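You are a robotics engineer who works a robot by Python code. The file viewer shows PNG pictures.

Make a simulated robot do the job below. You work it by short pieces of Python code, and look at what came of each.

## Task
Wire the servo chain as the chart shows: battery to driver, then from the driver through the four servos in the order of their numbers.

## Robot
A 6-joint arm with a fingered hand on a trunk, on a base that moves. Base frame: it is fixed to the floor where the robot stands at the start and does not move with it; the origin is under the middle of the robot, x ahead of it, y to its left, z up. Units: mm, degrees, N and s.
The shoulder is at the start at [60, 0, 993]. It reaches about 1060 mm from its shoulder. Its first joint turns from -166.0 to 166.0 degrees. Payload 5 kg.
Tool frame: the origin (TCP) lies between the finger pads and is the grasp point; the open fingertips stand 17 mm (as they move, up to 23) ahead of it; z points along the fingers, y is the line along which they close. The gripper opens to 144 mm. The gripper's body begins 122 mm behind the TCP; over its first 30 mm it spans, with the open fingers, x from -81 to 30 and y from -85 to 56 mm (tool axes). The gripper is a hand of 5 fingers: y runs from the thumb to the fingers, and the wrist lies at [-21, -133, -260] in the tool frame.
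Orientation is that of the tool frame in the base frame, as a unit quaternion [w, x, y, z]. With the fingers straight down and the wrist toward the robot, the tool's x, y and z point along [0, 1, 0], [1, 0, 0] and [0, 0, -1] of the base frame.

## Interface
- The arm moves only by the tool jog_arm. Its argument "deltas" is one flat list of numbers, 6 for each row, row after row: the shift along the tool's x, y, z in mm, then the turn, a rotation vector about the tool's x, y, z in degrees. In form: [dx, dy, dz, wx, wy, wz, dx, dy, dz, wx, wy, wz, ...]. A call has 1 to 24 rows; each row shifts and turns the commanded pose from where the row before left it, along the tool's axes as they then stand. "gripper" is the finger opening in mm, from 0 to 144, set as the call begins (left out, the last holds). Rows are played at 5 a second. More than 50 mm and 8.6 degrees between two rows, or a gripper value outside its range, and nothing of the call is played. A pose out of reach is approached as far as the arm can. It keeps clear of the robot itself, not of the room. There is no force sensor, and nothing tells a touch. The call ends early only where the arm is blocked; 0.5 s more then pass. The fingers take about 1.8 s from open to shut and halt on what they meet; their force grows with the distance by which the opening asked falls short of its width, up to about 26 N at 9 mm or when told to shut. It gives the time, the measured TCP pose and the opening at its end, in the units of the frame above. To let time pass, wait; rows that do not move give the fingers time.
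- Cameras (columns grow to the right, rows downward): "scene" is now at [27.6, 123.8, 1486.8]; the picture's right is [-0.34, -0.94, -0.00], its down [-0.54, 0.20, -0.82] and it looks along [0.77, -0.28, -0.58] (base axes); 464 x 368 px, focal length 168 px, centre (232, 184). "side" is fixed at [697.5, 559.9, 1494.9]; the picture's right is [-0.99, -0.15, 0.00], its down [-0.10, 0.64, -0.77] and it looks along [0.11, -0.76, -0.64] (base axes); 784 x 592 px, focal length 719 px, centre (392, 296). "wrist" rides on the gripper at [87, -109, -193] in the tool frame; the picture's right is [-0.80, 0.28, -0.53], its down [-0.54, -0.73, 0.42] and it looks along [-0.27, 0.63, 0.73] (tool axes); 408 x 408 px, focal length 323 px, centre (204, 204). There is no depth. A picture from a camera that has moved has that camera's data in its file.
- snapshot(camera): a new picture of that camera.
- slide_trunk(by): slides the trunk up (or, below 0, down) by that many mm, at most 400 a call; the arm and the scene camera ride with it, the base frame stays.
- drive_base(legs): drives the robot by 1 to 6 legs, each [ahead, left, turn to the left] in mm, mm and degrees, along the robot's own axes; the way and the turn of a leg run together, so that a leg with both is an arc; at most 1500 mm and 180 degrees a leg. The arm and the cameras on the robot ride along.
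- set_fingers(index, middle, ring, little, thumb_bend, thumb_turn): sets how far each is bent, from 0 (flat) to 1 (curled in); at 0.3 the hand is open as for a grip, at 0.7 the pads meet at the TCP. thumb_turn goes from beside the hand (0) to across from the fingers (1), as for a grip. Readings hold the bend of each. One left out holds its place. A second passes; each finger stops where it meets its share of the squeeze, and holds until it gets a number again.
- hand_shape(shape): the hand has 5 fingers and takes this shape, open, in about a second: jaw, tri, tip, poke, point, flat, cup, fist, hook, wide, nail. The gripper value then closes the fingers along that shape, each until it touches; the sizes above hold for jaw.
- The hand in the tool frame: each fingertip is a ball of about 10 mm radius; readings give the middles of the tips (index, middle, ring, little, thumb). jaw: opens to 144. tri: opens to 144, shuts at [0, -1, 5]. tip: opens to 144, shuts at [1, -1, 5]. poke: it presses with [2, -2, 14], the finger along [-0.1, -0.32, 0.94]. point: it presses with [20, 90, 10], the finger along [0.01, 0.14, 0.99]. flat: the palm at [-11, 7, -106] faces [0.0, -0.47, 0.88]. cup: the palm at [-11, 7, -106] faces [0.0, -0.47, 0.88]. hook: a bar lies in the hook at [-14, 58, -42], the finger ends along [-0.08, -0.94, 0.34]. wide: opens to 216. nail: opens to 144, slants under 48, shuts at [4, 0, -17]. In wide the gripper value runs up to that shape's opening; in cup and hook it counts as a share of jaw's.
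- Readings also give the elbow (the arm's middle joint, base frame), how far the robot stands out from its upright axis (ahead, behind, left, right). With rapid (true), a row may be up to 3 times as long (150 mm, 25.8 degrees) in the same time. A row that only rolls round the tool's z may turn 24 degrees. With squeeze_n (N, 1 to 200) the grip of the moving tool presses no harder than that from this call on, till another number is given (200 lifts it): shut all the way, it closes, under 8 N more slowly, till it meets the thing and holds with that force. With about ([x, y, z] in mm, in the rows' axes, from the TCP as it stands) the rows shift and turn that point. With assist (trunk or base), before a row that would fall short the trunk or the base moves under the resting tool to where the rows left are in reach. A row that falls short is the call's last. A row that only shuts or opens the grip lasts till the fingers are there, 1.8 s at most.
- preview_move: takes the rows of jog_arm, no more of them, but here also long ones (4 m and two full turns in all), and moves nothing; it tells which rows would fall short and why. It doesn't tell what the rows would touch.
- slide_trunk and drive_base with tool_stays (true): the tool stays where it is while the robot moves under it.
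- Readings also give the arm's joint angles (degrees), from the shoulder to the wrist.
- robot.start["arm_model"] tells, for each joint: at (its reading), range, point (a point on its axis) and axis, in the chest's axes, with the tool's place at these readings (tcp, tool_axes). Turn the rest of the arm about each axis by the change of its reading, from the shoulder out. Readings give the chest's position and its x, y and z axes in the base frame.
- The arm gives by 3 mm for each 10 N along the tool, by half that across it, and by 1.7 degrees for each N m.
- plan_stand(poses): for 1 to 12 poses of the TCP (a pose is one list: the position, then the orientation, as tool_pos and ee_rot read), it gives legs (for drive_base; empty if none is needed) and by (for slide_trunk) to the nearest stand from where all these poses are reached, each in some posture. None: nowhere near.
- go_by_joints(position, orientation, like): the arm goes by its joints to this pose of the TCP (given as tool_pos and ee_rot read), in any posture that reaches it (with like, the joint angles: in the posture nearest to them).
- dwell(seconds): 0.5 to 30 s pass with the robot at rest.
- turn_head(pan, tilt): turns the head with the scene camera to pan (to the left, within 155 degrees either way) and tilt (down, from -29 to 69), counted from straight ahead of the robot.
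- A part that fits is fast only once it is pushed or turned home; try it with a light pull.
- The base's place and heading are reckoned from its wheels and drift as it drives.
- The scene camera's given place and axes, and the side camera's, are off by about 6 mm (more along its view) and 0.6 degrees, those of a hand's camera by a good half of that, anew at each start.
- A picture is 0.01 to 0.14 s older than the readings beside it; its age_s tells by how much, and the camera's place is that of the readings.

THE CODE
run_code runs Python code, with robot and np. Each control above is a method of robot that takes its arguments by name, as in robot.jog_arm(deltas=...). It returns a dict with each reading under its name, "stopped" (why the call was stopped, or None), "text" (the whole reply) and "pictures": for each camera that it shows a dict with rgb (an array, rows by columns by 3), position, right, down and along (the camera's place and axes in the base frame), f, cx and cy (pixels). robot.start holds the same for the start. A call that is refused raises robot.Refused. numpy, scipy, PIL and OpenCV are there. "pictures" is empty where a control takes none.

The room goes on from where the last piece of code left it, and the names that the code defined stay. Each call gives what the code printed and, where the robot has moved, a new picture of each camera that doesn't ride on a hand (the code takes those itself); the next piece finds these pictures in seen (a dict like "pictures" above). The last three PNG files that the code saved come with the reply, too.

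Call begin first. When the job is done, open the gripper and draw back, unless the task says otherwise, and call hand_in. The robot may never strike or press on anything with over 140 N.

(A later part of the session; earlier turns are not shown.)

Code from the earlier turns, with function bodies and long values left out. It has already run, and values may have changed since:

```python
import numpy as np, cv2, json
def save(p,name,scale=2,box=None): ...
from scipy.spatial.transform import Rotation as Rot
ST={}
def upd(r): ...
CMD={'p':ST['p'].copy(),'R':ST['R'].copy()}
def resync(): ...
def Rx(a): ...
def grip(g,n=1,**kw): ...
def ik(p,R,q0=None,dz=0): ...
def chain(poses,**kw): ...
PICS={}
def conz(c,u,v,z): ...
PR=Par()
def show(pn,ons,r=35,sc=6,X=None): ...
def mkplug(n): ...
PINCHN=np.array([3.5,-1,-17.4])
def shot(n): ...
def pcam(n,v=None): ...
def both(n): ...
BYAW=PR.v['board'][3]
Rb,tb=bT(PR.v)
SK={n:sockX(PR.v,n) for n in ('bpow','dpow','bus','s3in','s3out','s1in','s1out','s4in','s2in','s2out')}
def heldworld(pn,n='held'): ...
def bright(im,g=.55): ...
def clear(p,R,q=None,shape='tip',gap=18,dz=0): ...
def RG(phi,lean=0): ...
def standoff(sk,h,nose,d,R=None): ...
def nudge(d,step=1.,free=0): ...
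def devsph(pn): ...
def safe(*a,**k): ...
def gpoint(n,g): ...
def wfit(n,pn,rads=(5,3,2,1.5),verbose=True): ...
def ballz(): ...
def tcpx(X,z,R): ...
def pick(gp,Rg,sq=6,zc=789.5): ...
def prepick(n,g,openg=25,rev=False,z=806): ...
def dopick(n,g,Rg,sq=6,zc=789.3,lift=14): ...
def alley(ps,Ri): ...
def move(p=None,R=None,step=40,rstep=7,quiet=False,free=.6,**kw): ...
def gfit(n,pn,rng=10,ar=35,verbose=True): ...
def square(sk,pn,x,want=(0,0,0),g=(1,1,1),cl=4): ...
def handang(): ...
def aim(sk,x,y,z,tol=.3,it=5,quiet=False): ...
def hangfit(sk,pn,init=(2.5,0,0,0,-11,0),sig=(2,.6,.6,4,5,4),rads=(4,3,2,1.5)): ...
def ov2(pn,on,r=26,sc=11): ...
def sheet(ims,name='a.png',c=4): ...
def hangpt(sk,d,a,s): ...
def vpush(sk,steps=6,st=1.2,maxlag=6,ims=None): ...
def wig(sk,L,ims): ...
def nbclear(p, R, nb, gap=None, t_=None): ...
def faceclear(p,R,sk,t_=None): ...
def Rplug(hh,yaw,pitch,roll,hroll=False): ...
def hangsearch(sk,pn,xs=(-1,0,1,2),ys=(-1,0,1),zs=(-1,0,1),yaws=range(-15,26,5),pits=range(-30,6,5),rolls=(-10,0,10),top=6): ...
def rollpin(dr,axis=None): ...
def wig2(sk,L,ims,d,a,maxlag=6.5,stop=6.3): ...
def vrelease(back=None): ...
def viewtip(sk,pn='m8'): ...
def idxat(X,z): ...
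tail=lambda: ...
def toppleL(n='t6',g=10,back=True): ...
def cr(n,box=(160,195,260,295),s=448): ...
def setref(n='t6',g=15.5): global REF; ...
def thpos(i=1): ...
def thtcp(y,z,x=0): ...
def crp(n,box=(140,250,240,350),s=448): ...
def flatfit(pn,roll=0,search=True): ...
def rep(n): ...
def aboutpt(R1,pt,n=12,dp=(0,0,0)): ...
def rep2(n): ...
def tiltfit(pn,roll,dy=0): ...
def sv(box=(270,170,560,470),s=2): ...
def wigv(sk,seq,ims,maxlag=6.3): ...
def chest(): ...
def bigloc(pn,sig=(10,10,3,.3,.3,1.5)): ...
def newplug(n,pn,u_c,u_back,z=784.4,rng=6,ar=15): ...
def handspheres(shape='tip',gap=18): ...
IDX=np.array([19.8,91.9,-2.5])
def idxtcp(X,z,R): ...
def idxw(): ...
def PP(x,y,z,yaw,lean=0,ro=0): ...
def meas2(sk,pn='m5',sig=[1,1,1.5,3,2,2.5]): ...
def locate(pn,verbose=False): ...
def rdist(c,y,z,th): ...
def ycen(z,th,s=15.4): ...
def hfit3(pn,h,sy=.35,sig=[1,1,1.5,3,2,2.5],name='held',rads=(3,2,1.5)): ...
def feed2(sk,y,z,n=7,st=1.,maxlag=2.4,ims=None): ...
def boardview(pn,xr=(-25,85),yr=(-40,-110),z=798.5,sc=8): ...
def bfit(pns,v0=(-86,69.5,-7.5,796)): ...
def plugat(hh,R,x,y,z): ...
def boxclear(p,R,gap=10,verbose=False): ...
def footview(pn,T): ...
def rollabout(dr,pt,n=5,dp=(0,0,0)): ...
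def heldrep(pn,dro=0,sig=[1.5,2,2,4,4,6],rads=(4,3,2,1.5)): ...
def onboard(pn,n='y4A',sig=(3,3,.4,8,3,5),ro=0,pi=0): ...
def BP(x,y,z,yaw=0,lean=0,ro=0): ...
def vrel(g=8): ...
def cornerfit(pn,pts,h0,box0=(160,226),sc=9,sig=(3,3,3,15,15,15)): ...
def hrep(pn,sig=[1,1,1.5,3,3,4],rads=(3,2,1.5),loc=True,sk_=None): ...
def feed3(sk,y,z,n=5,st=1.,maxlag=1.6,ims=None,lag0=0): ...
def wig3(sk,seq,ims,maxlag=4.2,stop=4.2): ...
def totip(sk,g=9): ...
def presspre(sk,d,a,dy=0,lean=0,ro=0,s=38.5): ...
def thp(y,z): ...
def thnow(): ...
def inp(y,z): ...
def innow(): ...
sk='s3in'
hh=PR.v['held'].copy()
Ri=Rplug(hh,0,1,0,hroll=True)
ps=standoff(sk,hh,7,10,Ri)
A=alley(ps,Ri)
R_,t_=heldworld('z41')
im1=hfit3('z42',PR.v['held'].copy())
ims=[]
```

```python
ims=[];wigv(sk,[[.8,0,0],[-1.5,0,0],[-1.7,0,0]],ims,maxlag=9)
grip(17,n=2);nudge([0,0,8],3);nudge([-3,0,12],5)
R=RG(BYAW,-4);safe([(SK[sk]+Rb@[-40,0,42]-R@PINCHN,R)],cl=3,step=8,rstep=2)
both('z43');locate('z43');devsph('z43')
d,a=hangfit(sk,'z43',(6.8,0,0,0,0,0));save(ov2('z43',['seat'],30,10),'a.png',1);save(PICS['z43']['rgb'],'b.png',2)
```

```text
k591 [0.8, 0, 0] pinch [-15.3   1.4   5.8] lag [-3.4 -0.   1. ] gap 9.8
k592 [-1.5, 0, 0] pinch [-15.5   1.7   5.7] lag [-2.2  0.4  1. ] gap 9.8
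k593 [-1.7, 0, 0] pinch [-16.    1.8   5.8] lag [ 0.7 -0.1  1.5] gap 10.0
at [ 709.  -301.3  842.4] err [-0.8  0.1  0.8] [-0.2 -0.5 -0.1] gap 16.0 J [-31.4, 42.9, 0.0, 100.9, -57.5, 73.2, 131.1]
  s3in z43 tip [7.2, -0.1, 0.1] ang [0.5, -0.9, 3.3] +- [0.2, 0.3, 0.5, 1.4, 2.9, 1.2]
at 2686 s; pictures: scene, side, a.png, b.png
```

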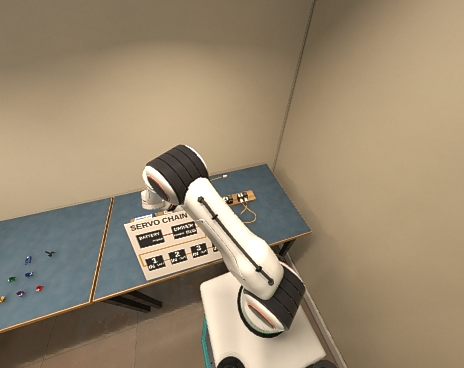

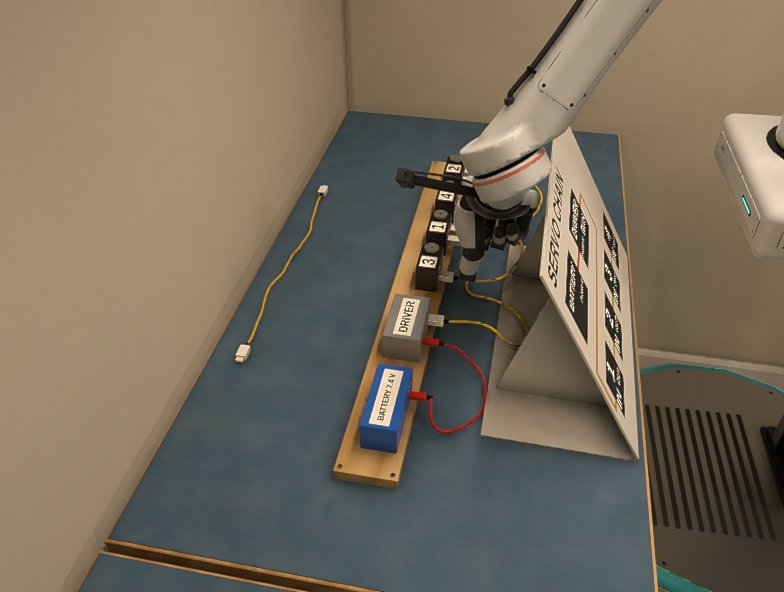

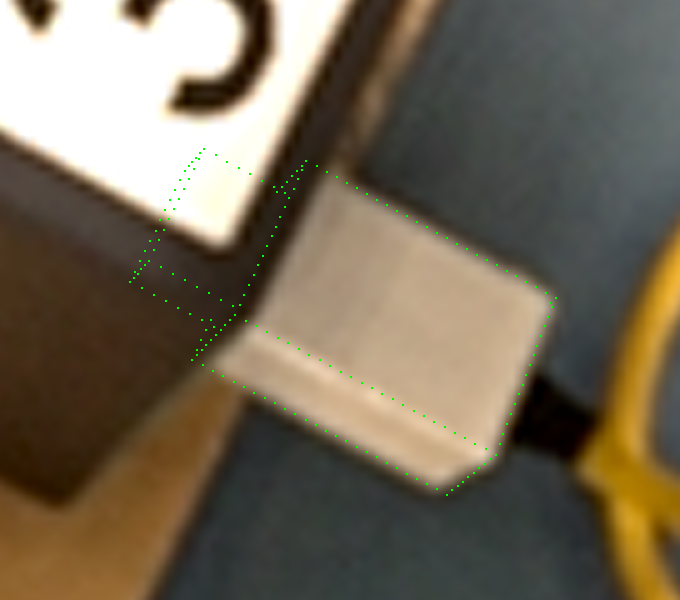

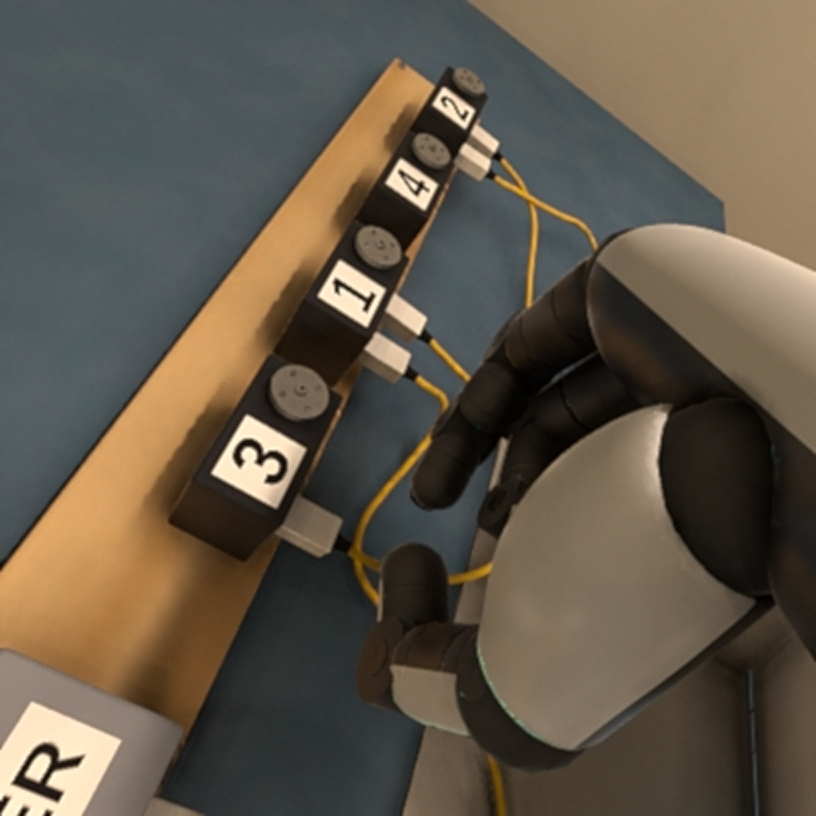

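```python
W=[PP(735,-303,905,BYAW,-12),PP(820,-330,950,10,-5),PP(880,-480,930,30,0)]
for m,q in chain(W): print('  ',{k:m[k] for k in ('chart','table','wall','rwall','dev','jump','err','j6')},np.round(q))
safe(W,cl=4,step=20,rstep=4)
both('z44');save(PICS['z44']['rgb'],'a.png',2);print([k for k in PR.v if k.startswith('y2')],[PR.v[k] for k in PR.v if k.startswith('y2')])
```

```text
   {'chart': 6, 'table': 85, 'wall': 236, 'rwall': 504, 'dev': 34, 'jump': 2, 'err': np.float64(0.0), 'j6': 72} [-31.  38.   0. 103. -62.  72. 137.]
   {'chart': 26, 'table': 126, 'wall': 157, 'rwall': 479, 'dev': 61, 'jump': 7, 'err': np.float64(0.0), 'j6': 73} [-24.  39.   0.  91. -63.  74. 109.]
   {'chart': 114, 'table': 140, 'wall': 112, 'rwall': 339, 'dev': 94, 'jump': 3, 'err': np.float64(0.0), 'j6': 51} [ -7.  40.   0.  92. -66.  51.  91.]
at [ 877.9 -483.5  912.9] err [ 0.4 -0.9  0.3] [ 0.  -0.1  0. ] gap 16.0 J [-6.9, 39.6, 0.0, 92.9, -65.9, 51.4, 91.0]
['y2A', 'y2B'] [array([1015.3, -121.3,  784.4,   87.6,    0. ,   -0. ]), array([ 996.1, -583.6,  784.4,  -89.7,   -0. ,    0. ])]
at 2690 s; pictures: scene, side, a.png
```

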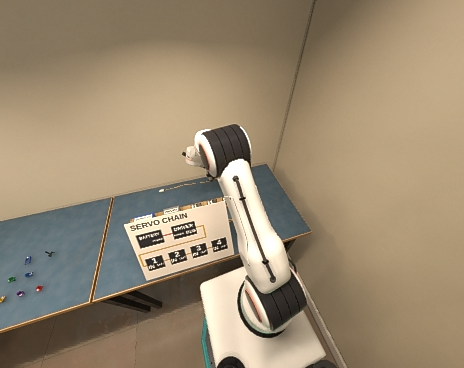

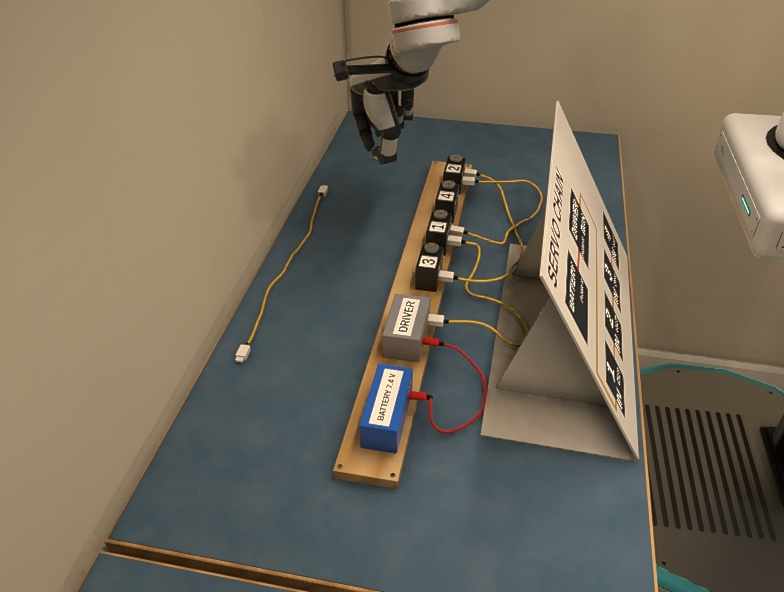

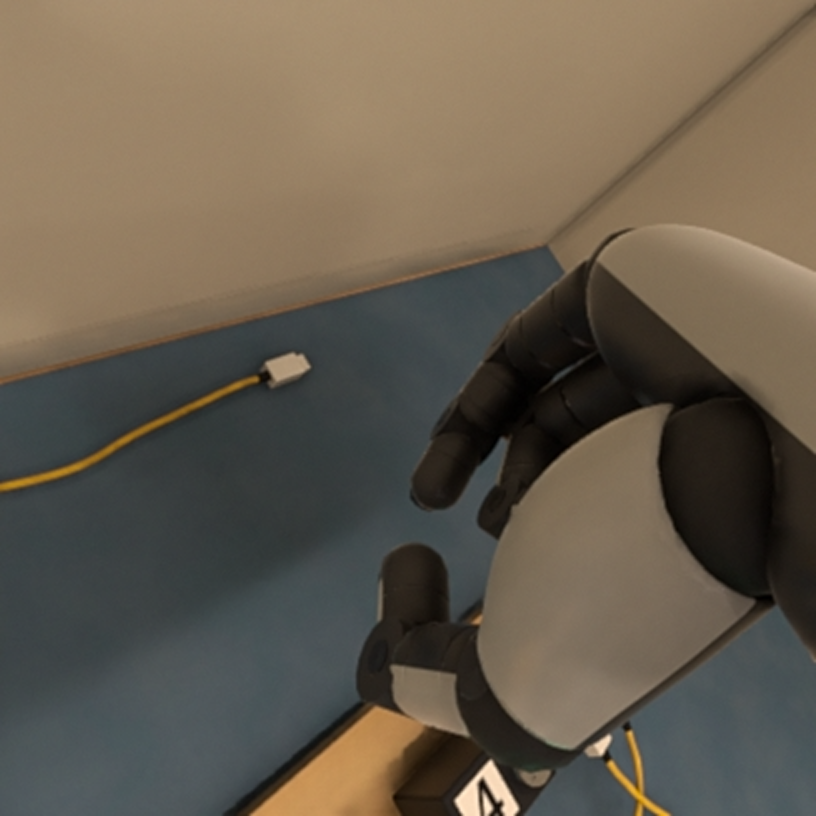

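```python
PR.add('y2B',PR.v['y2B'],[5,5,.01,10,.01,.01]);mkplug('y2B');wfit('y2B','z44')
move(CMD['p']+[-20,0,40],step=15,quiet=True)
upd(robot.hand_shape(shape='point'));resync();print(IDX,ST['r']['fingertips'])
G=gpoint('y2B',12);R=RG(55);X0=G[:2]+[19.5,0]
W=[(idxtcp(X0+[-40,0],900,R),R),(idxtcp(X0+[-4,0],830,R),R),(idxtcp(X0,810,R),R),(idxtcp(X0,794.3,R),R),(idxtcp(X0+[-70,0],794.3,R),R)]
for m,q in chain(W): print('  ',{k:m[k] for k in ('chart','table','wall','rwall','dev','jump','err','j6')},np.round(q))
```

```text
y2B @ z44 [ 993.7 -580.4  784.4  -92.1   -0.     0. ]
[19.8 91.9 -2.5] [[20.1, 91.3, -0.8], [-14.2, -12.4, -73.9], [-34.8, -14.5, -84.6], [-52.2, -15.7, -90.3], [25.2, 46.7, -39.0]]
   {'chart': 131, 'table': 110, 'wall': 50, 'rwall': 282, 'dev': 99, 'jump': 6, 'err': np.float64(0.0), 'j6': 25} [  3.  38.   0.  99. -68.  25.  80.]
   {'chart': 108, 'table': 40, 'wall': 14, 'rwall': 283, 'dev': 81, 'jump': 3, 'err': np.float64(0.0), 'j6': 24} [  2.  50.   0.  90. -73.  24.  87.]
   {'chart': 100, 'table': 20, 'wall': 10, 'rwall': 285, 'dev': 77, 'jump': 3, 'err': np.float64(0.0), 'j6': 23} [  2.  53.   0.  88. -76.  23.  90.]
   {'chart': 91, 'table': 4, 'wall': 10, 'rwall': 285, 'dev': 73, 'jump': 3, 'err': np.float64(0.0), 'j6': 23} [  2.  54.   0.  87. -79.  23.  93.]
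   {'chart': 54, 'table': 4, 'wall': 33, 'rwall': 281, 'dev': 7, 'jump': 9, 'err': np.float64(0.0), 'j6': 22} [   3.   47.    0.  103. -102.   22.  118.]
at 2693 s; pictures: scene, side
```

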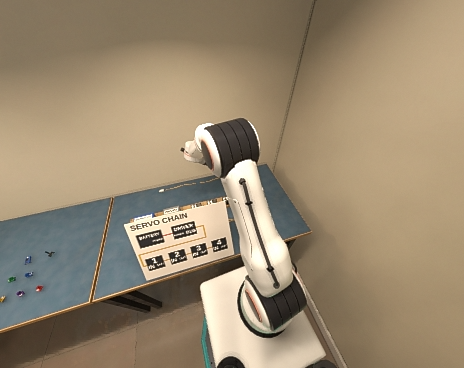

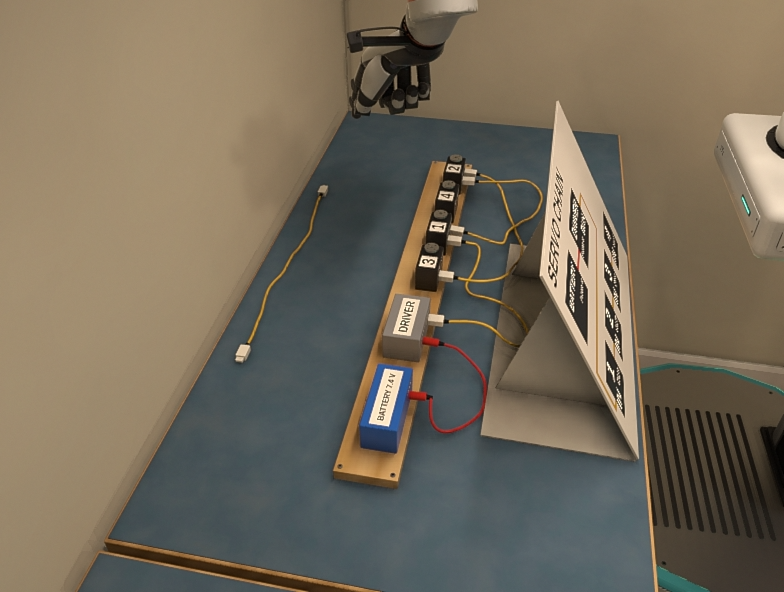

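```python
safe(W[:3],cl=5,step=15,rstep=4)
shot('z45');wfit('y2B','z45');G=gpoint('y2B',16);X0=G[:2]+[19.5,0]
move(idxtcp(X0,795,R),R,step=4,quiet=True);print(ST['p']+ST['R']@np.array(ST['r']['fingertips'][0]))
ims=[]
for dx,dy in ((-15,0),(-30,1),(-45,4)):
    move(idxtcp(X0+[dx,dy],794.8,R),R,step=4,quiet=True);shot('z46');ims.append(cv2.resize(bright(PICS['z46']['rgb'][100:260,100:260],.8),(560,560),interpolation=cv2.INTER_CUBIC))
sheet(ims,'a.png',3)
```

```text
at [ 926.3 -530.3  808.9] err [-0.7  1.6  1.4] [0. 0. 0.] gap 0.2 J [2.2, 52.2, 0.0, 88.3, -76.5, 23.2, 90.6]
  y2B @ z45 [ 996.9 -579.9  784.4  -81.    -0.     0. ]
[1011.  -561.9  792.9]
at 2703 s; pictures: scene, side, a.png
```

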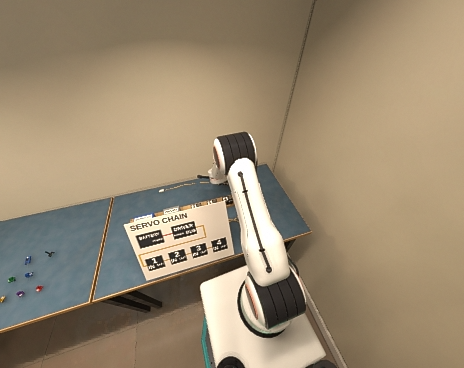

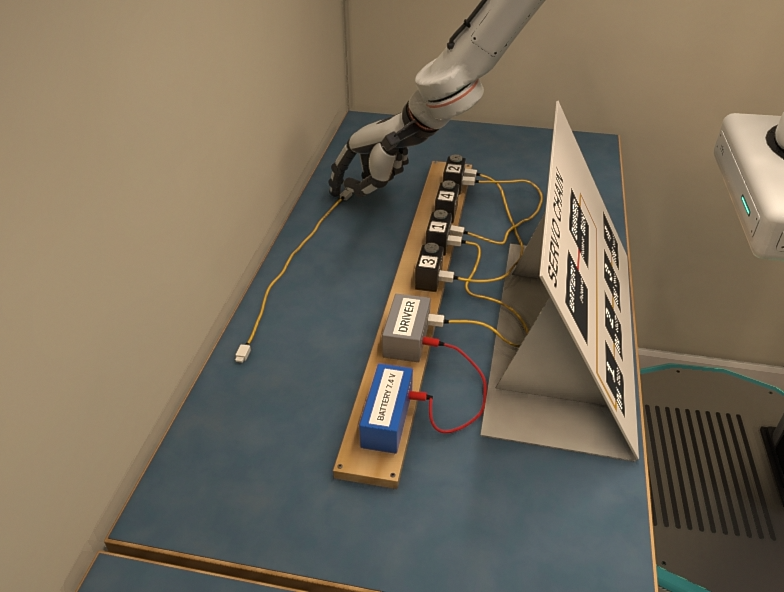

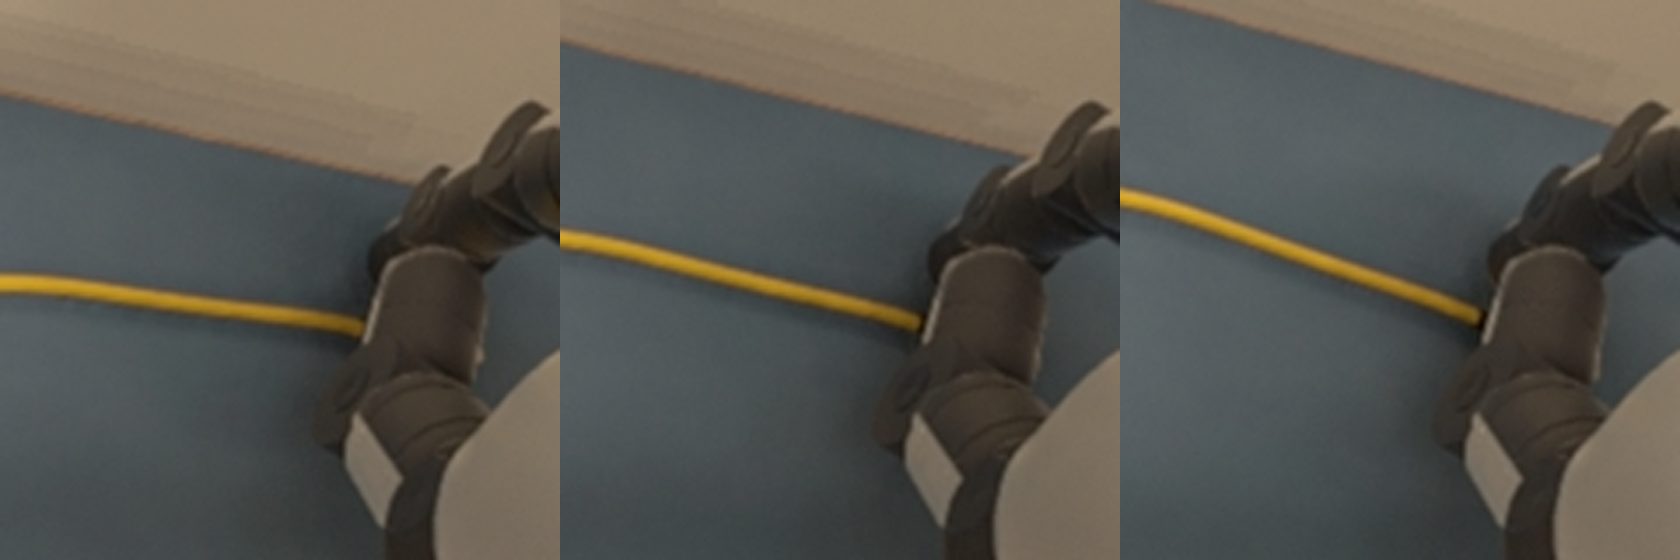

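```python
move(idxtcp(X0+[-41,4],798,R),R,step=3,quiet=True);move(idxtcp(X0+[-41,4],850,R),R,step=12,quiet=True)
R=RG(60);safe([(np.array([870.,-560,930]),R)],cl=8,step=20)
print(clear(ST['p'],ST['R'],None,'nail',144))
upd(robot.hand_shape(shape='nail'));grip(25,n=6,squeeze_n=6);resync()
W=[PP(925,-585,860,70,0,0)]
for m,q in chain(W): print('  ',{k:m[k] for k in ('chart','table','wall','rwall','dev','jump','err','j6')},np.round(q))
safe(W,cl=8,step=15,rstep=3)
both('z47');save(PICS['z47']['rgb'],'a.png',2)
```

```text
at [ 870.1 -560.1  931.2] err [ 0.1 -0.1  1.2] [-0.1  0.1 -0.1] gap 0.2 J [6.7, 32.0, 0.0, 103.2, -58.8, 19.5, 66.6]
{'chart': 154, 'dev': 95, 'table': 158, 'wall': 58, 'rwall': 253}
   {'chart': 139, 'table': 70, 'wall': 36, 'rwall': 229, 'dev': 79, 'jump': 8, 'err': np.float64(0.0), 'j6': 9} [ 11.  48.   0.  90. -46.   9.  49.]
at [ 924.7 -587.6  842.2] err [-0.   1.  -0.4] [0.1 0.2 0. ] gap 24.7 J [11.1, 48.2, 0.0, 89.7, -45.3, 8.7, 47.7]
at 2714 s; pictures: scene, side, a.png
```

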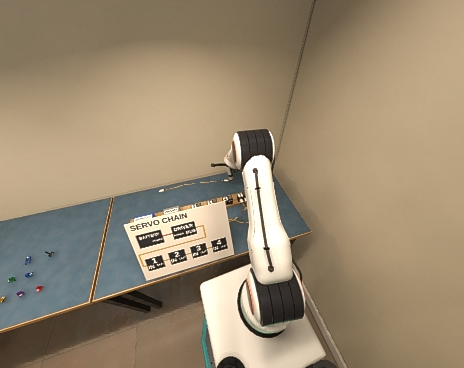

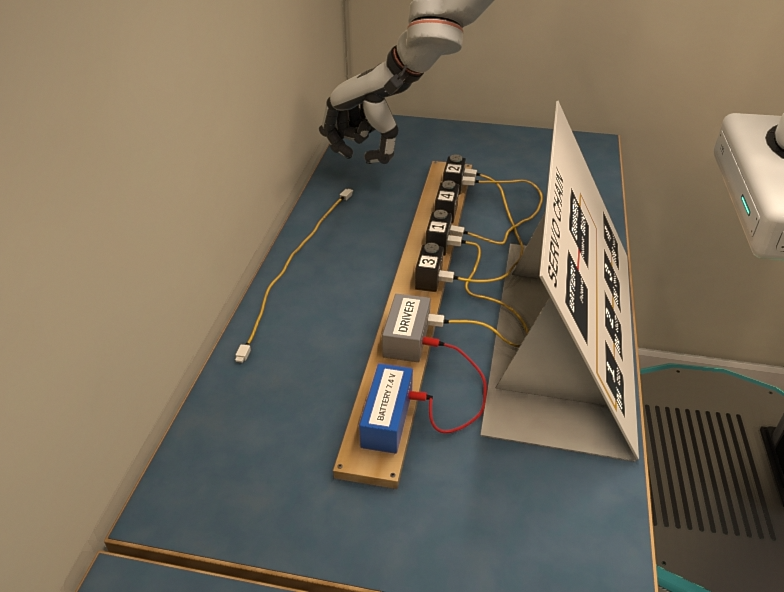

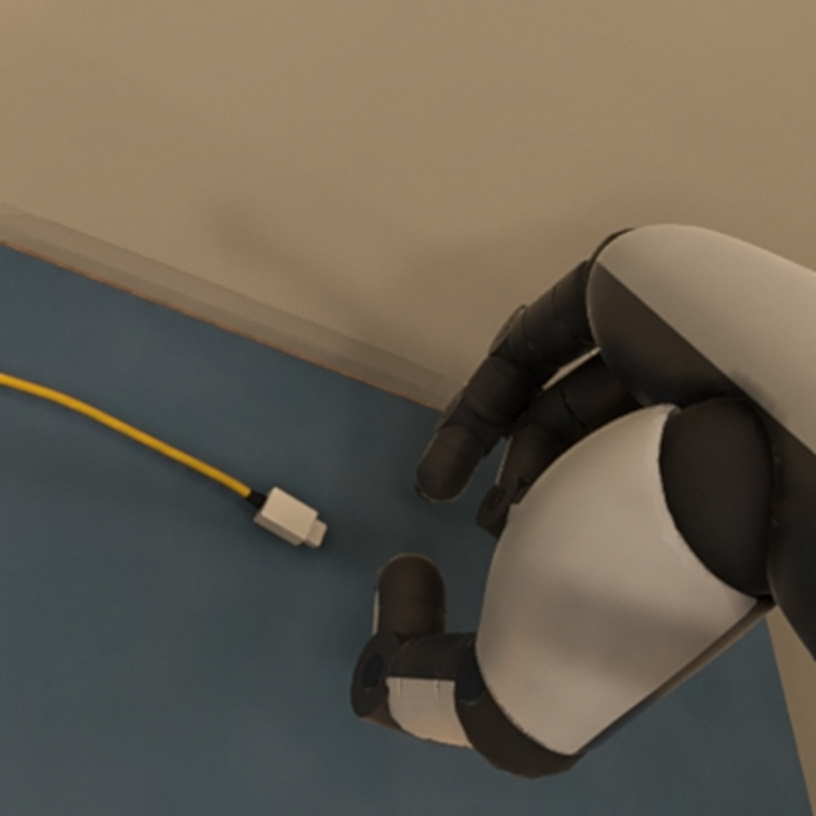

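```python
im=newplug('y2B','z47',(144,258),(126,247));save(im,'a.png',1);v=PR.v['y2B'];G=gpoint('y2B',11)
q00=np.array(ST['r']['joint angles'])
for yaw in (55,60,65,70):
    row=[]
    for ro in (0,4):
        p,R=PP(G[0],G[1],789,yaw,0,ro);q,e=ik(p,R,q00);c=clear(p,R,q,'nail',25);row.append((np.round(q[4:]).tolist(),c['wall'],c['dev']))
    print(yaw,row)
```

```text
search [ 945.6 -572.8  784.4 -107.4    0.     0. ] 656.0
  y2B @ z47 [ 944.9 -572.4  784.4 -110.    -0.     0. ]
55 [([-75.0, 21.0, 87.0], 20, 94), ([-56.0, 23.0, 67.0], 18, 97)]
60 [([-75.0, 17.0, 85.0], 18, 92), ([-52.0, 19.0, 61.0], 15, 95)]
65 [([-74.0, 13.0, 81.0], 15, 90), ([-46.0, 16.0, 51.0], 13, 93)]
70 [([-70.0, 8.0, 74.0], 14, 88), ([-35.0, 13.0, 37.0], 11, 92)]
at 2714 s; pictures: a.png
```

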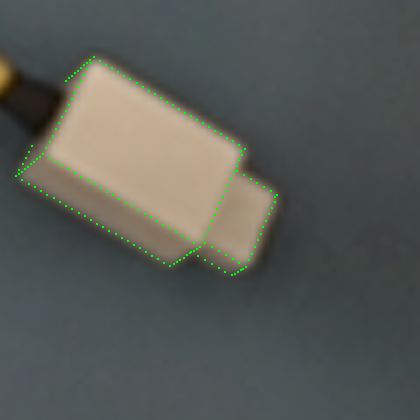

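```python
R=RG(66)@Rx(1)
safe([(tcpx(gpoint('y2B',3),825,R),R),(tcpx(gpoint('y2B',6),806,R),R)],cl=8,step=10,rstep=2)
shot('w1');wfit('y2B','w1')
pick(gpoint('y2B',11),R,sq=6,zc=788.5)
move(CMD['p']+[0,0,14],step=4,quiet=True,free=0);shot('z48');save(crp('z48',(140,210,260,330),600),'a.png',1)
W=[PP(925,-600,822,66,0,10),PP(900,-670,828,70,0,16),PP(875,-730,828,80,0,14),PP(855,-780,820,90,0,6),PP(855,-785,808,92,0,1),PP(855,-785,791,92,0,1)]
for m,q in chain(W): print('  ',{k:m[k] for k in ('chart','table','wall','rwall','dev','jump','err','j6')},np.round(q))
```

```text
at [ 945.3 -571.7  787.5] err [-0.9 -1.4 -1.1] [-0.  -0.3 -0.1] gap 24.7 J [8.3, 56.8, 0.0, 82.4, -61.5, 12.4, 67.6]
  y2B @ w1 [ 944.  -572.4  784.4 -109.6   -0.     0. ]
ball z 793.2 791.3 gap 11.1 [[4.7, 14.8, -17.0], [3.7, -16.0, -18.4]]
   {'chart': 129, 'table': 20, 'wall': 23, 'rwall': 209, 'dev': 85, 'jump': 29, 'err': np.float64(0.0), 'j6': 17} [ 12.  56.   0.  77. -21.  24.  18.]
   {'chart': 163, 'table': 30, 'wall': 36, 'rwall': 137, 'dev': 73, 'jump': 10, 'err': np.float64(0.0), 'j6': 27} [20. 58.  0. 71. -9. 34. -9.]
   {'chart': 201, 'table': 33, 'wall': 52, 'rwall': 83, 'dev': 72, 'jump': 9, 'err': np.float64(0.0), 'j6': 33} [ 26.  58.   0.  71.   5.  33. -36.]
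   {'chart': 234, 'table': 28, 'wall': 73, 'rwall': 37, 'dev': 101, 'jump': 14, 'err': np.float64(0.0), 'j6': 30} [ 33.  58.   0.  75.  33.  30. -75.]
   {'chart': 258, 'table': 17, 'wall': 91, 'rwall': 27, 'dev': 132, 'jump': 20, 'err': np.float64(0.0), 'j6': 29} [ 35.  59.   0.  77.  51.  29. -95.]
   {'chart': 252, 'table': 0, 'wall': 91, 'rwall': 27, 'dev': 122, 'jump': 2, 'err': np.float64(0.0), 'j6': 28} [ 35.  61.   0.  76.  53.  28. -97.]
at 2723 s; pictures: scene, side, a.png
```

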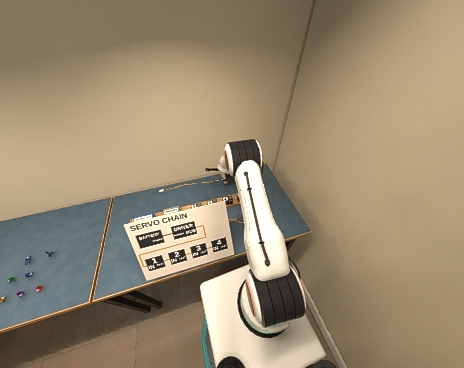

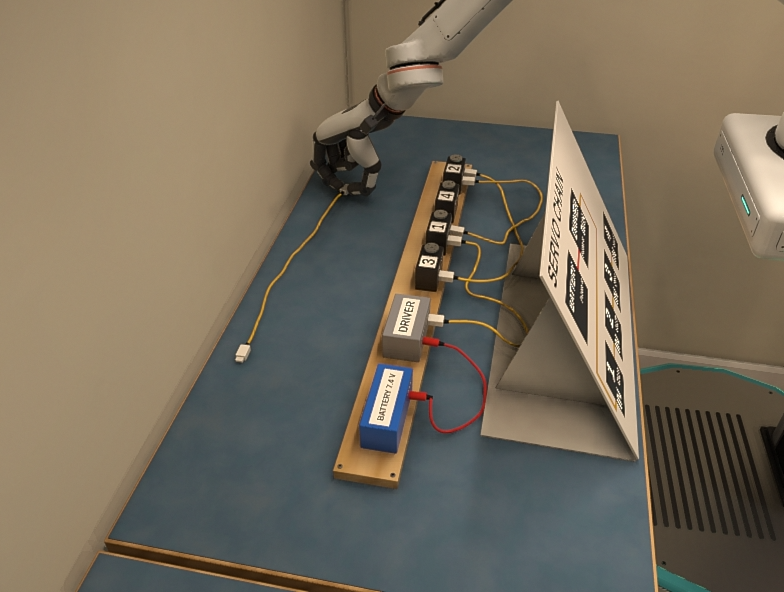

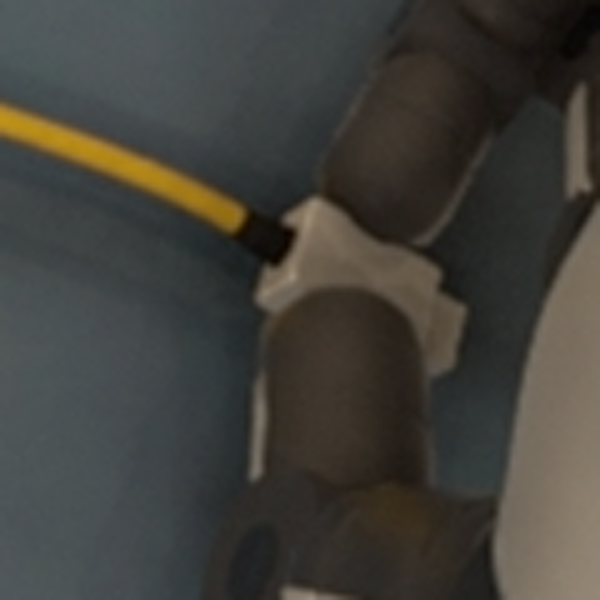

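```python
W=[PP(938,-580,810,66,0,5),PP(915,-610,816,66,0,9),PP(880,-680,818,70,0,10),PP(850,-735,818,78,0,9),PP(825,-775,814,88,0,5),PP(822,-780,806,92,0,1)]
for m,q in chain(W): print('  ',{k:m[k] for k in ('chart','table','wall','rwall','dev','jump','err','j6')},np.round(q))
safe(W,cl=8,step=12,rstep=2)
move(CMD['p']+[0,0,791.5-ballz()],step=3,quiet=True,free=0)
grip(25,n=2);move(CMD['p']+[0,0,16],step=6,quiet=True);move(CMD['p']+[0,-12,22],step=8,quiet=True)
both('z49');save(PICS['z49']['rgb'],'a.png',2)
```

```text
{'chart': 126, 'table': 18, 'wall': 22, 'rwall': 232, 'dev': 87, 'jump': 27, 'err': np.float64(0.0), 'j6': 16} [ 10.  57.   0.  80. -36.  16.  38.]
   {'chart': 136, 'table': 21, 'wall': 31, 'rwall': 199, 'dev': 73, 'jump': 10, 'err': np.float64(0.0), 'j6': 18} [ 13.  55.   0.  80. -21.  20.  20.]
   {'chart': 155, 'table': 24, 'wall': 48, 'rwall': 128, 'dev': 50, 'jump': 7, 'err': np.float64(0.0), 'j6': 19} [21. 54.  0. 82. -2. 19. -9.]
   {'chart': 197, 'table': 25, 'wall': 78, 'rwall': 77, 'dev': 53, 'jump': 12, 'err': np.float64(0.0), 'j6': 19} [ 28.  54.   0.  83.  21.  21. -45.]
   {'chart': 230, 'table': 22, 'wall': 107, 'rwall': 41, 'dev': 95, 'jump': 22, 'err': np.float64(0.0), 'j6': 22} [ 35.  55.   0.  84.  45.  25. -84.]
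   {'chart': 246, 'table': 15, 'wall': 124, 'rwall': 30, 'dev': 126, 'jump': 20, 'err': np.float64(0.0), 'j6': 28} [  37.   56.    0.   85.   59.   28. -105.]
{'chart': 126, 'dev': 87, 'table': 18, 'wall': 22, 'rwall': 232, 'jump': 27, 'err': np.float64(0.0), 'j6': 16} [ 10.   56.8   0.   80.1 -35.5  15.9  38.4]
{'chart': 136, 'dev': 73, 'table': 21, 'wall': 31, 'rwall': 199, 'jump': 10, 'err': np.float64(0.0), 'j6': 18} [ 13.5  55.5   0.   80.3 -21.2  19.9  19.6]
{'chart': 155, 'dev': 50, 'table': 24, 'wall': 48, 'rwall': 128, 'jump': 7, 'err': np.float64(0.0), 'j6': 19} [21.2 54.2  0.  82.1 -2.2 19.2 -8.6]
{'chart': 197, 'dev': 53, 'table': 25, 'wall': 78, 'rwall': 77, 'jump': 12, 'err': np.float64(0.0), 'j6': 19} [ 28.2  54.    0.   82.8  20.9  20.5 -44.8]
{'chart': 230, 'dev': 95, 'table': 22, 'wall': 107, 'rwall': 41, 'jump': 22, 'err': np.float64(0.0), 'j6': 22} [ 34.6  54.7   0.   83.7  45.1  25.1 -84.4]
{'chart': 246, 'dev': 126, 'table': 15, 'wall': 124, 'rwall': 30, 'jump': 20, 'err': np.float64(0.0), 'j6': 28} [  36.6   55.7    0.    84.7   59.4   27.6 -104.6]
NOT MOVED
Traceback (most recent call last):
  File "code548", line 3, in <module>
    safe(W,cl=8,step=12,rstep=2)
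    ~~~~^^^^^^^^^^^^^^^^^^^^^^^^
  File "code78", line 4, in safe
    if not _safe(*a,**k): raise Halt('safe')
                          ^^^^^^^^^^^^^^^^^^
Halt: safe
at 2723 s; pictures: none, as the robot has not moved
```

```python
W=[PP(943,-571,808,66,0,3)]+W
safe(W,cl=8,step=12,rstep=1.5)
move(CMD['p']+[0,0,791.5-ballz()],step=3,quiet=True,free=0)
grip(25,n=2);move(CMD['p']+[0,0,16],step=6,quiet=True);move(CMD['p']+[0,-8,22],step=8,quiet=True)
both('z49');save(PICS['z49']['rgb'],'a.png',2)
```

```text
at [ 823.4 -782.4  788.9] err [0.6 1.1 0.3] [-0.2  0.1 -0.4] gap 10.9 J [36.3, 55.3, 0.0, 85.3, 59.8, 26.9, -104.3]
at 2739 s; pictures: scene, side, a.png
```

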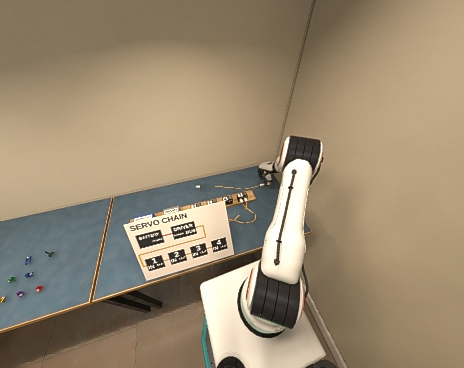

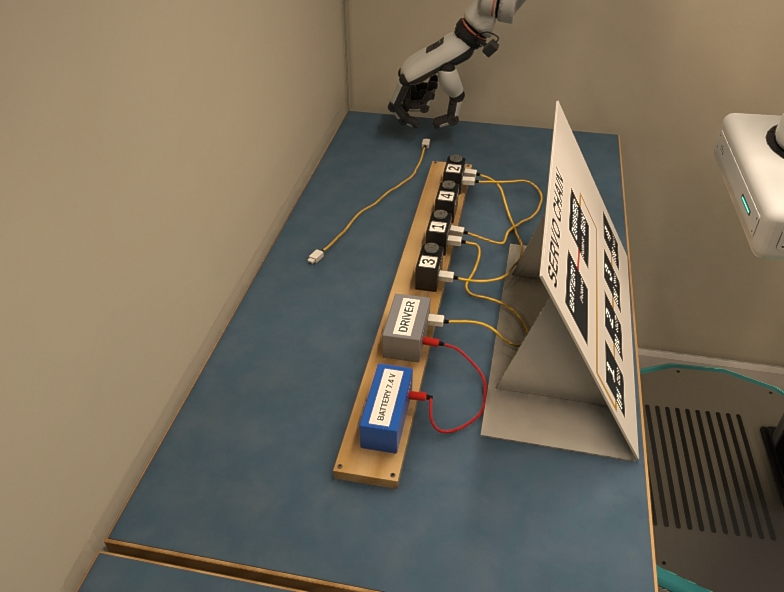

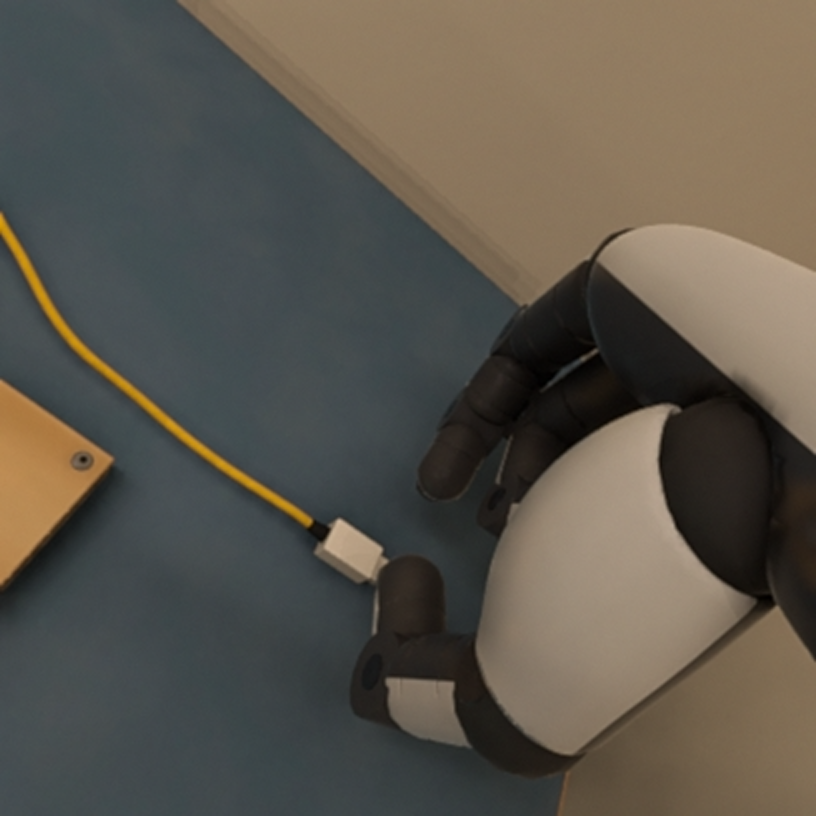

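```python
c=pcam('Sz49');X=conz(c,316,257,786);Y=conz(c,326,248.5,783);hd=np.degrees(np.arctan2(*(X-Y)[1::-1]));print(X,hd)
W=[PP(830,-770,870,85,0,7),PP(850,-720,890,75,0,10),PP(880,-620,900,64,0,9),PP(915,-480,890,58,0,3),PP(X[0]-15,X[1]-22,835,58,0,0)]
for m,q in chain(W): print('  ',{k:m[k] for k in ('chart','table','wall','rwall','dev','jump','err','j6')},np.round(q))
safe(W,cl=8,step=20,rstep=2.5)
both('z50');PR.add('y2A',[X[0]+4,X[1]+7,784.4,hd,0,0],[6,6,.01,15,.01,.01]);mkplug('y2A');gfit('y2A','z50',9,15)
save(bright(show('z50',['y2A'],40,8),.8),'a.png',1)
```

```text
[ 962.1 -365.7  786. ] 70.77983675106428
   {'chart': 239, 'table': 57, 'wall': 113, 'rwall': 37, 'dev': 121, 'jump': 18, 'err': np.float64(0.0), 'j6': 27} [ 33.  49.   0.  85.  29.  28. -66.]
   {'chart': 225, 'table': 83, 'wall': 96, 'rwall': 60, 'dev': 82, 'jump': 12, 'err': np.float64(0.0), 'j6': 26} [ 26.  46.   0.  86.   7.  26. -30.]
   {'chart': 187, 'table': 98, 'wall': 76, 'rwall': 109, 'dev': 65, 'jump': 10, 'err': np.float64(0.0), 'j6': 23} [ 15.  42.   0.  90. -21.  23.  18.]
   {'chart': 136, 'table': 98, 'wall': 55, 'rwall': 210, 'dev': 76, 'jump': 10, 'err': np.float64(0.0), 'j6': 22} [ -1.  44.   0.  91. -58.  27.  70.]
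   {'chart': 105, 'table': 45, 'wall': 30, 'rwall': 349, 'dev': 83, 'jump': 4, 'err': np.float64(0.0), 'j6': 27} [-10.  54.   0.  82. -69.  32.  86.]
at [ 945.8 -390.3  817.5] err [-0.3  0.9 -0.1] [-0.1  0.1  0.1] gap 26.0 J [-10.4, 54.3, 0.0, 82.3, -69.2, 31.8, 85.5]
  search [ 963.2 -356.8  784.4   69.8    0.     0. ] 796.0
  y2A @ z50 [ 963.8 -357.2  784.4   67.7   -0.    -0. ]
at 2747 s; pictures: scene, side, a.png
```

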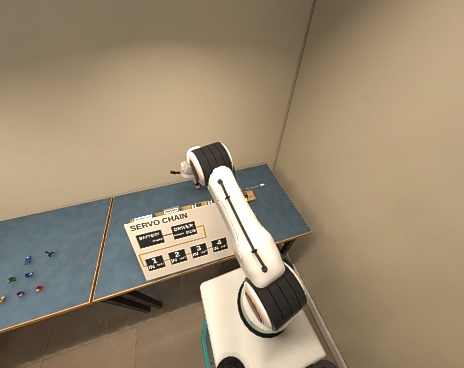

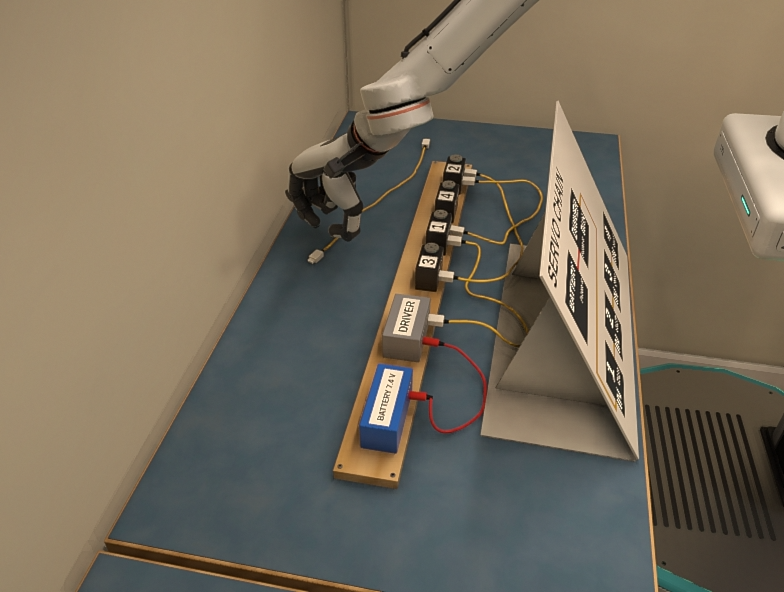

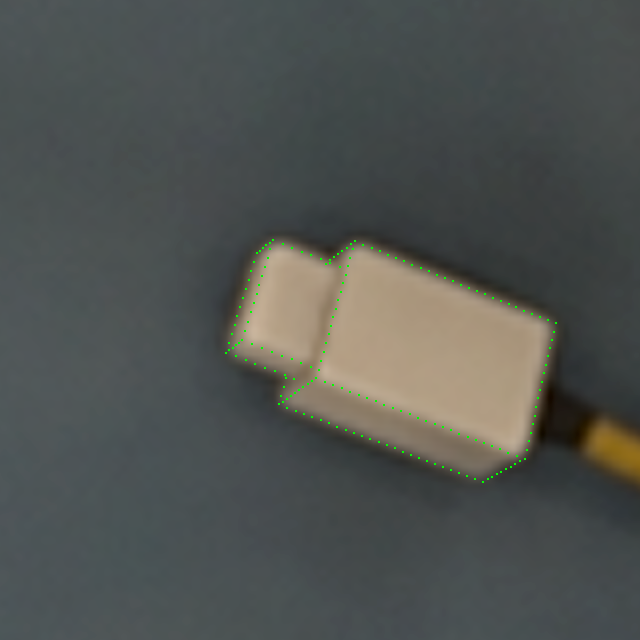

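```python
qq=np.array([0,45,0,108,-65,60,125.])
for x,y in ((700,-510),(705,-520),(705,-535),(695,-700)):
    row=[]
    for yaw,ro,z in ((BYAW,0,789),(BYAW,5,798),(10,0,789),(10,5,798)):
        p,R=PP(x,y,z,yaw,0,ro);q,e=ik(p,R,qq);c=clear(p,R,q,'nail',25);row.append((c['chart'],c['dev'],int(q[5]),int(q[6])))
    print(x,y,row)
hs=np.array([20,0,3.5,0,0,-5.])
for pit in (-5,0,5,10,14):
    row=[]
    for ro in (0,3):
        h_=hs.copy();h_[4]=pit;R=Rplug(h_,0,0,ro,hroll=True)
        for d_ in (10,-4):
            p=standoff('s3out',h_,7,d_,R);q,e=ik(p,R,qq);row.append(clear(p,R,q,'nail',6)['chart'])
    print('in-hand pitch',pit,row)
```

```text
700 -510 [(-4, 20, 54, 133), (6, 21, 49, 130), (-25, 14, 47, 136), (-13, 13, 42, 131)]
705 -520 [(1, 14, 53, 133), (10, 16, 49, 129), (-22, 8, 46, 136), (-7, 8, 41, 130)]
705 -535 [(1, 14, 53, 133), (10, 15, 48, 128), (-21, 8, 46, 136), (-6, 7, 41, 129)]
695 -700 [(72, 16, 45, 129), (94, 18, 40, 122), (72, 30, 37, 134), (96, 31, 32, 124)]
in-hand pitch -5 [21, 34, 20, 34]
in-hand pitch 0 [13, 27, 13, 26]
in-hand pitch 5 [6, 19, 5, 19]
in-hand pitch 10 [-13, -2, -9, 1]
in-hand pitch 14 [-29, -19, -24, -16]
at 2747 s; pictures: none, as the robot has not moved
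```

```python
R=RG(67);print(clear(tcpx(gpoint('y2A',16.5),790,R),R,None,'nail',25))
Rg=prepick('y2A',16.5);h0,ims=dopick('y2A',16.5,Rg,zc=788.3)
PR.v['held']=np.array([20.5,-.3,11,1,2,2.]);im=heldrep('z51',sig=[1.5,2,2,4,4,6]);save(im,'a.png',1)
grip(0,n=2,squeeze_n=8)
T0=np.array([822,-768.])
def arcp(az,r,z,yaw,ro): X=T0+r*np.array([np.cos(np.radians(az)),np.sin(np.radians(az))]);return PP(X[0],X[1],z,yaw,0,ro)
W=[arcp(72,385,880,68,2),arcp(76,345,980,70,5),arcp(90,305,1040,76,8),arcp(110,295,1050,85,12),arcp(130,295,1050,95,12),arcp(148,300,1030,108,10),arcp(162,305,960,115,6),arcp(164,290,880,112,4)]
for (p,R),(m,q) in zip(W,chain(W)): print('  ',np.round(p),{k:m[k] for k in ('chart','table','wall','rwall','dev','jump','err','j6')},np.round(q))
```

```text
{'chart': 153, 'dev': 85, 'table': 0, 'wall': 17, 'rwall': 443}
  y2A @ w1 [ 964.3 -357.9  784.4   66.8    0.    -0. ]
ball z 789.8 790.0 gap 10.6 [[4.1, 14.7, -17.0], [3.0, -16.0, -17.9]]
  y2A @ g0 [ 965.7 -357.1  784.4   68.     0.    -0. ]
in hand [19.3 -0.4 11.3  1.   0.   0.3]
  held@ g1 [19.1, -0.3, 10.4, 0.5, 1.4, -0.4] +- [0.2, 0.3, 0.5, 0.8, 1.0, 1.2] gap 9.7
  held@ z51 [19.2, -0.3, 10.5, 0.5, 1.5, -0.1] +- [0.2, 0.3, 0.5, 0.8, 1.0, 1.2] gap 9.7
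   world ang [70.8  1.4 -0.5] pos [215.1 255.5 796.6] lag [-1.4  0.4  0.8]
   [ 940. -405.  863.] {'chart': 99, 'table': 31, 'wall': 20, 'rwall': 411, 'dev': 86, 'jump': 6, 'err': np.float64(0.0), 'j6': 24} [ -7.  48.   0.  87. -55.  24.  65.]
   [ 904. -436.  963.] {'chart': 145, 'table': 109, 'wall': 36, 'rwall': 378, 'dev': 105, 'jump': 6, 'err': np.float64(0.0), 'j6': 25} [ -3.  34.   0.  93. -35.  30.  37.]
   [ 820. -466. 1023.] {'chart': 146, 'table': 200, 'wall': 77, 'rwall': 345, 'dev': 153, 'jump': 5, 'err': np.float64(0.0), 'j6': 30} [  2.  19.   0. 106. -21.  32.  13.]
   [ 718. -494. 1033.] {'chart': 69, 'table': 249, 'wall': 159, 'rwall': 317, 'dev': 186, 'jump': 6, 'err': np.float64(0.0), 'j6': 32} [  8.   6.   0. 120.  -6.  34. -14.]
   [ 630. -546. 1033.] {'chart': 63, 'table': 256, 'wall': 252, 'rwall': 257, 'dev': 193, 'jump': 7, 'err': np.float64(0.0), 'j6': 34} [ 20.  -4.   0. 131.  11.  37. -50.]
   [ 567. -613. 1013.] {'chart': 105, 'table': 237, 'wall': 330, 'rwall': 167, 'dev': 207, 'jump': 12, 'err': np.float64(0.0), 'j6': 38} [ 37.  -4.   0. 135.  25.  45. -94.]
   [ 533. -677.  943.] {'chart': 144, 'table': 168, 'wall': 378, 'rwall': 84, 'dev': 191, 'jump': 7, 'err': np.float64(0.0), 'j6': 45} [  51.   10.    0.  133.   37.   48. -129.]
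   [ 544. -691.  863.] {'chart': 192, 'table': 89, 'wall': 398, 'rwall': 71, 'dev': 138, 'jump': 5, 'err': np.float64(0.0), 'j6': 41} [  52.   23.    0.  131.   56.   41. -144.]
at 2755 s; pictures: scene, side, a.png
```

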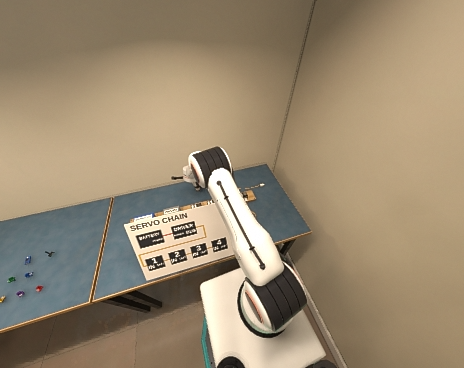

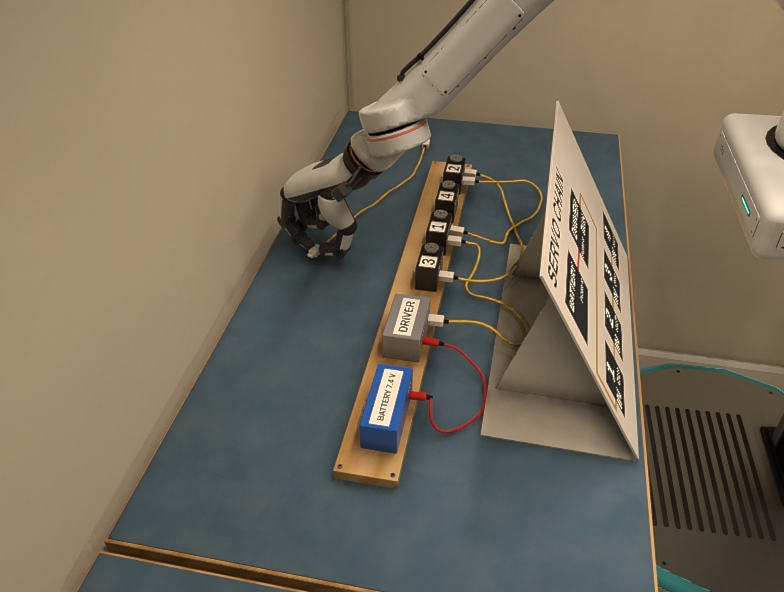

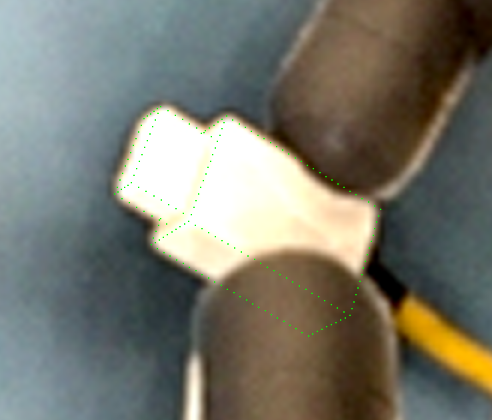

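```python
ims2=[]
for a_,b_ in ((0,3),(3,4),(4,5),(5,6)):
    safe(W[a_:b_],cl=8,step=15,rstep=2.5);ims2.append(sv((370,40,600,240),3))
sheet(ims2,'b.png',2)
```

```text
at [ 819.8 -466.4 1023.1] err [ 0.  -0.4  0.5] [ 0.2 -0.3  0.2] gap 9.2 J [1.9, 18.5, 0.0, 105.8, -19.9, 31.8, 12.8]
at [ 718.2 -493.7 1033.4] err [0.  0.3 0.6] [ 0.3  0.2 -0.2] gap 9.3 J [8.1, 6.5, 0.0, 119.0, -5.5, 34.4, -14.5]
at [ 628.8 -545.7 1031.8] err [-1.3  0.  -1. ] [ 0.1  0.1 -0. ] gap 9.3 J [20.0, -3.4, 0.0, 130.4, 10.6, 37.1, -49.8]
at [ 569.7 -613.3 1013. ] err [ 3.  -0.3  0.3] [-0.5  0.4 -0.2] gap 9.3 J [36.3, -3.5, 0.0, 134.0, 23.9, 44.8, -92.2]
at 2767 s; pictures: scene, side, b.png
```

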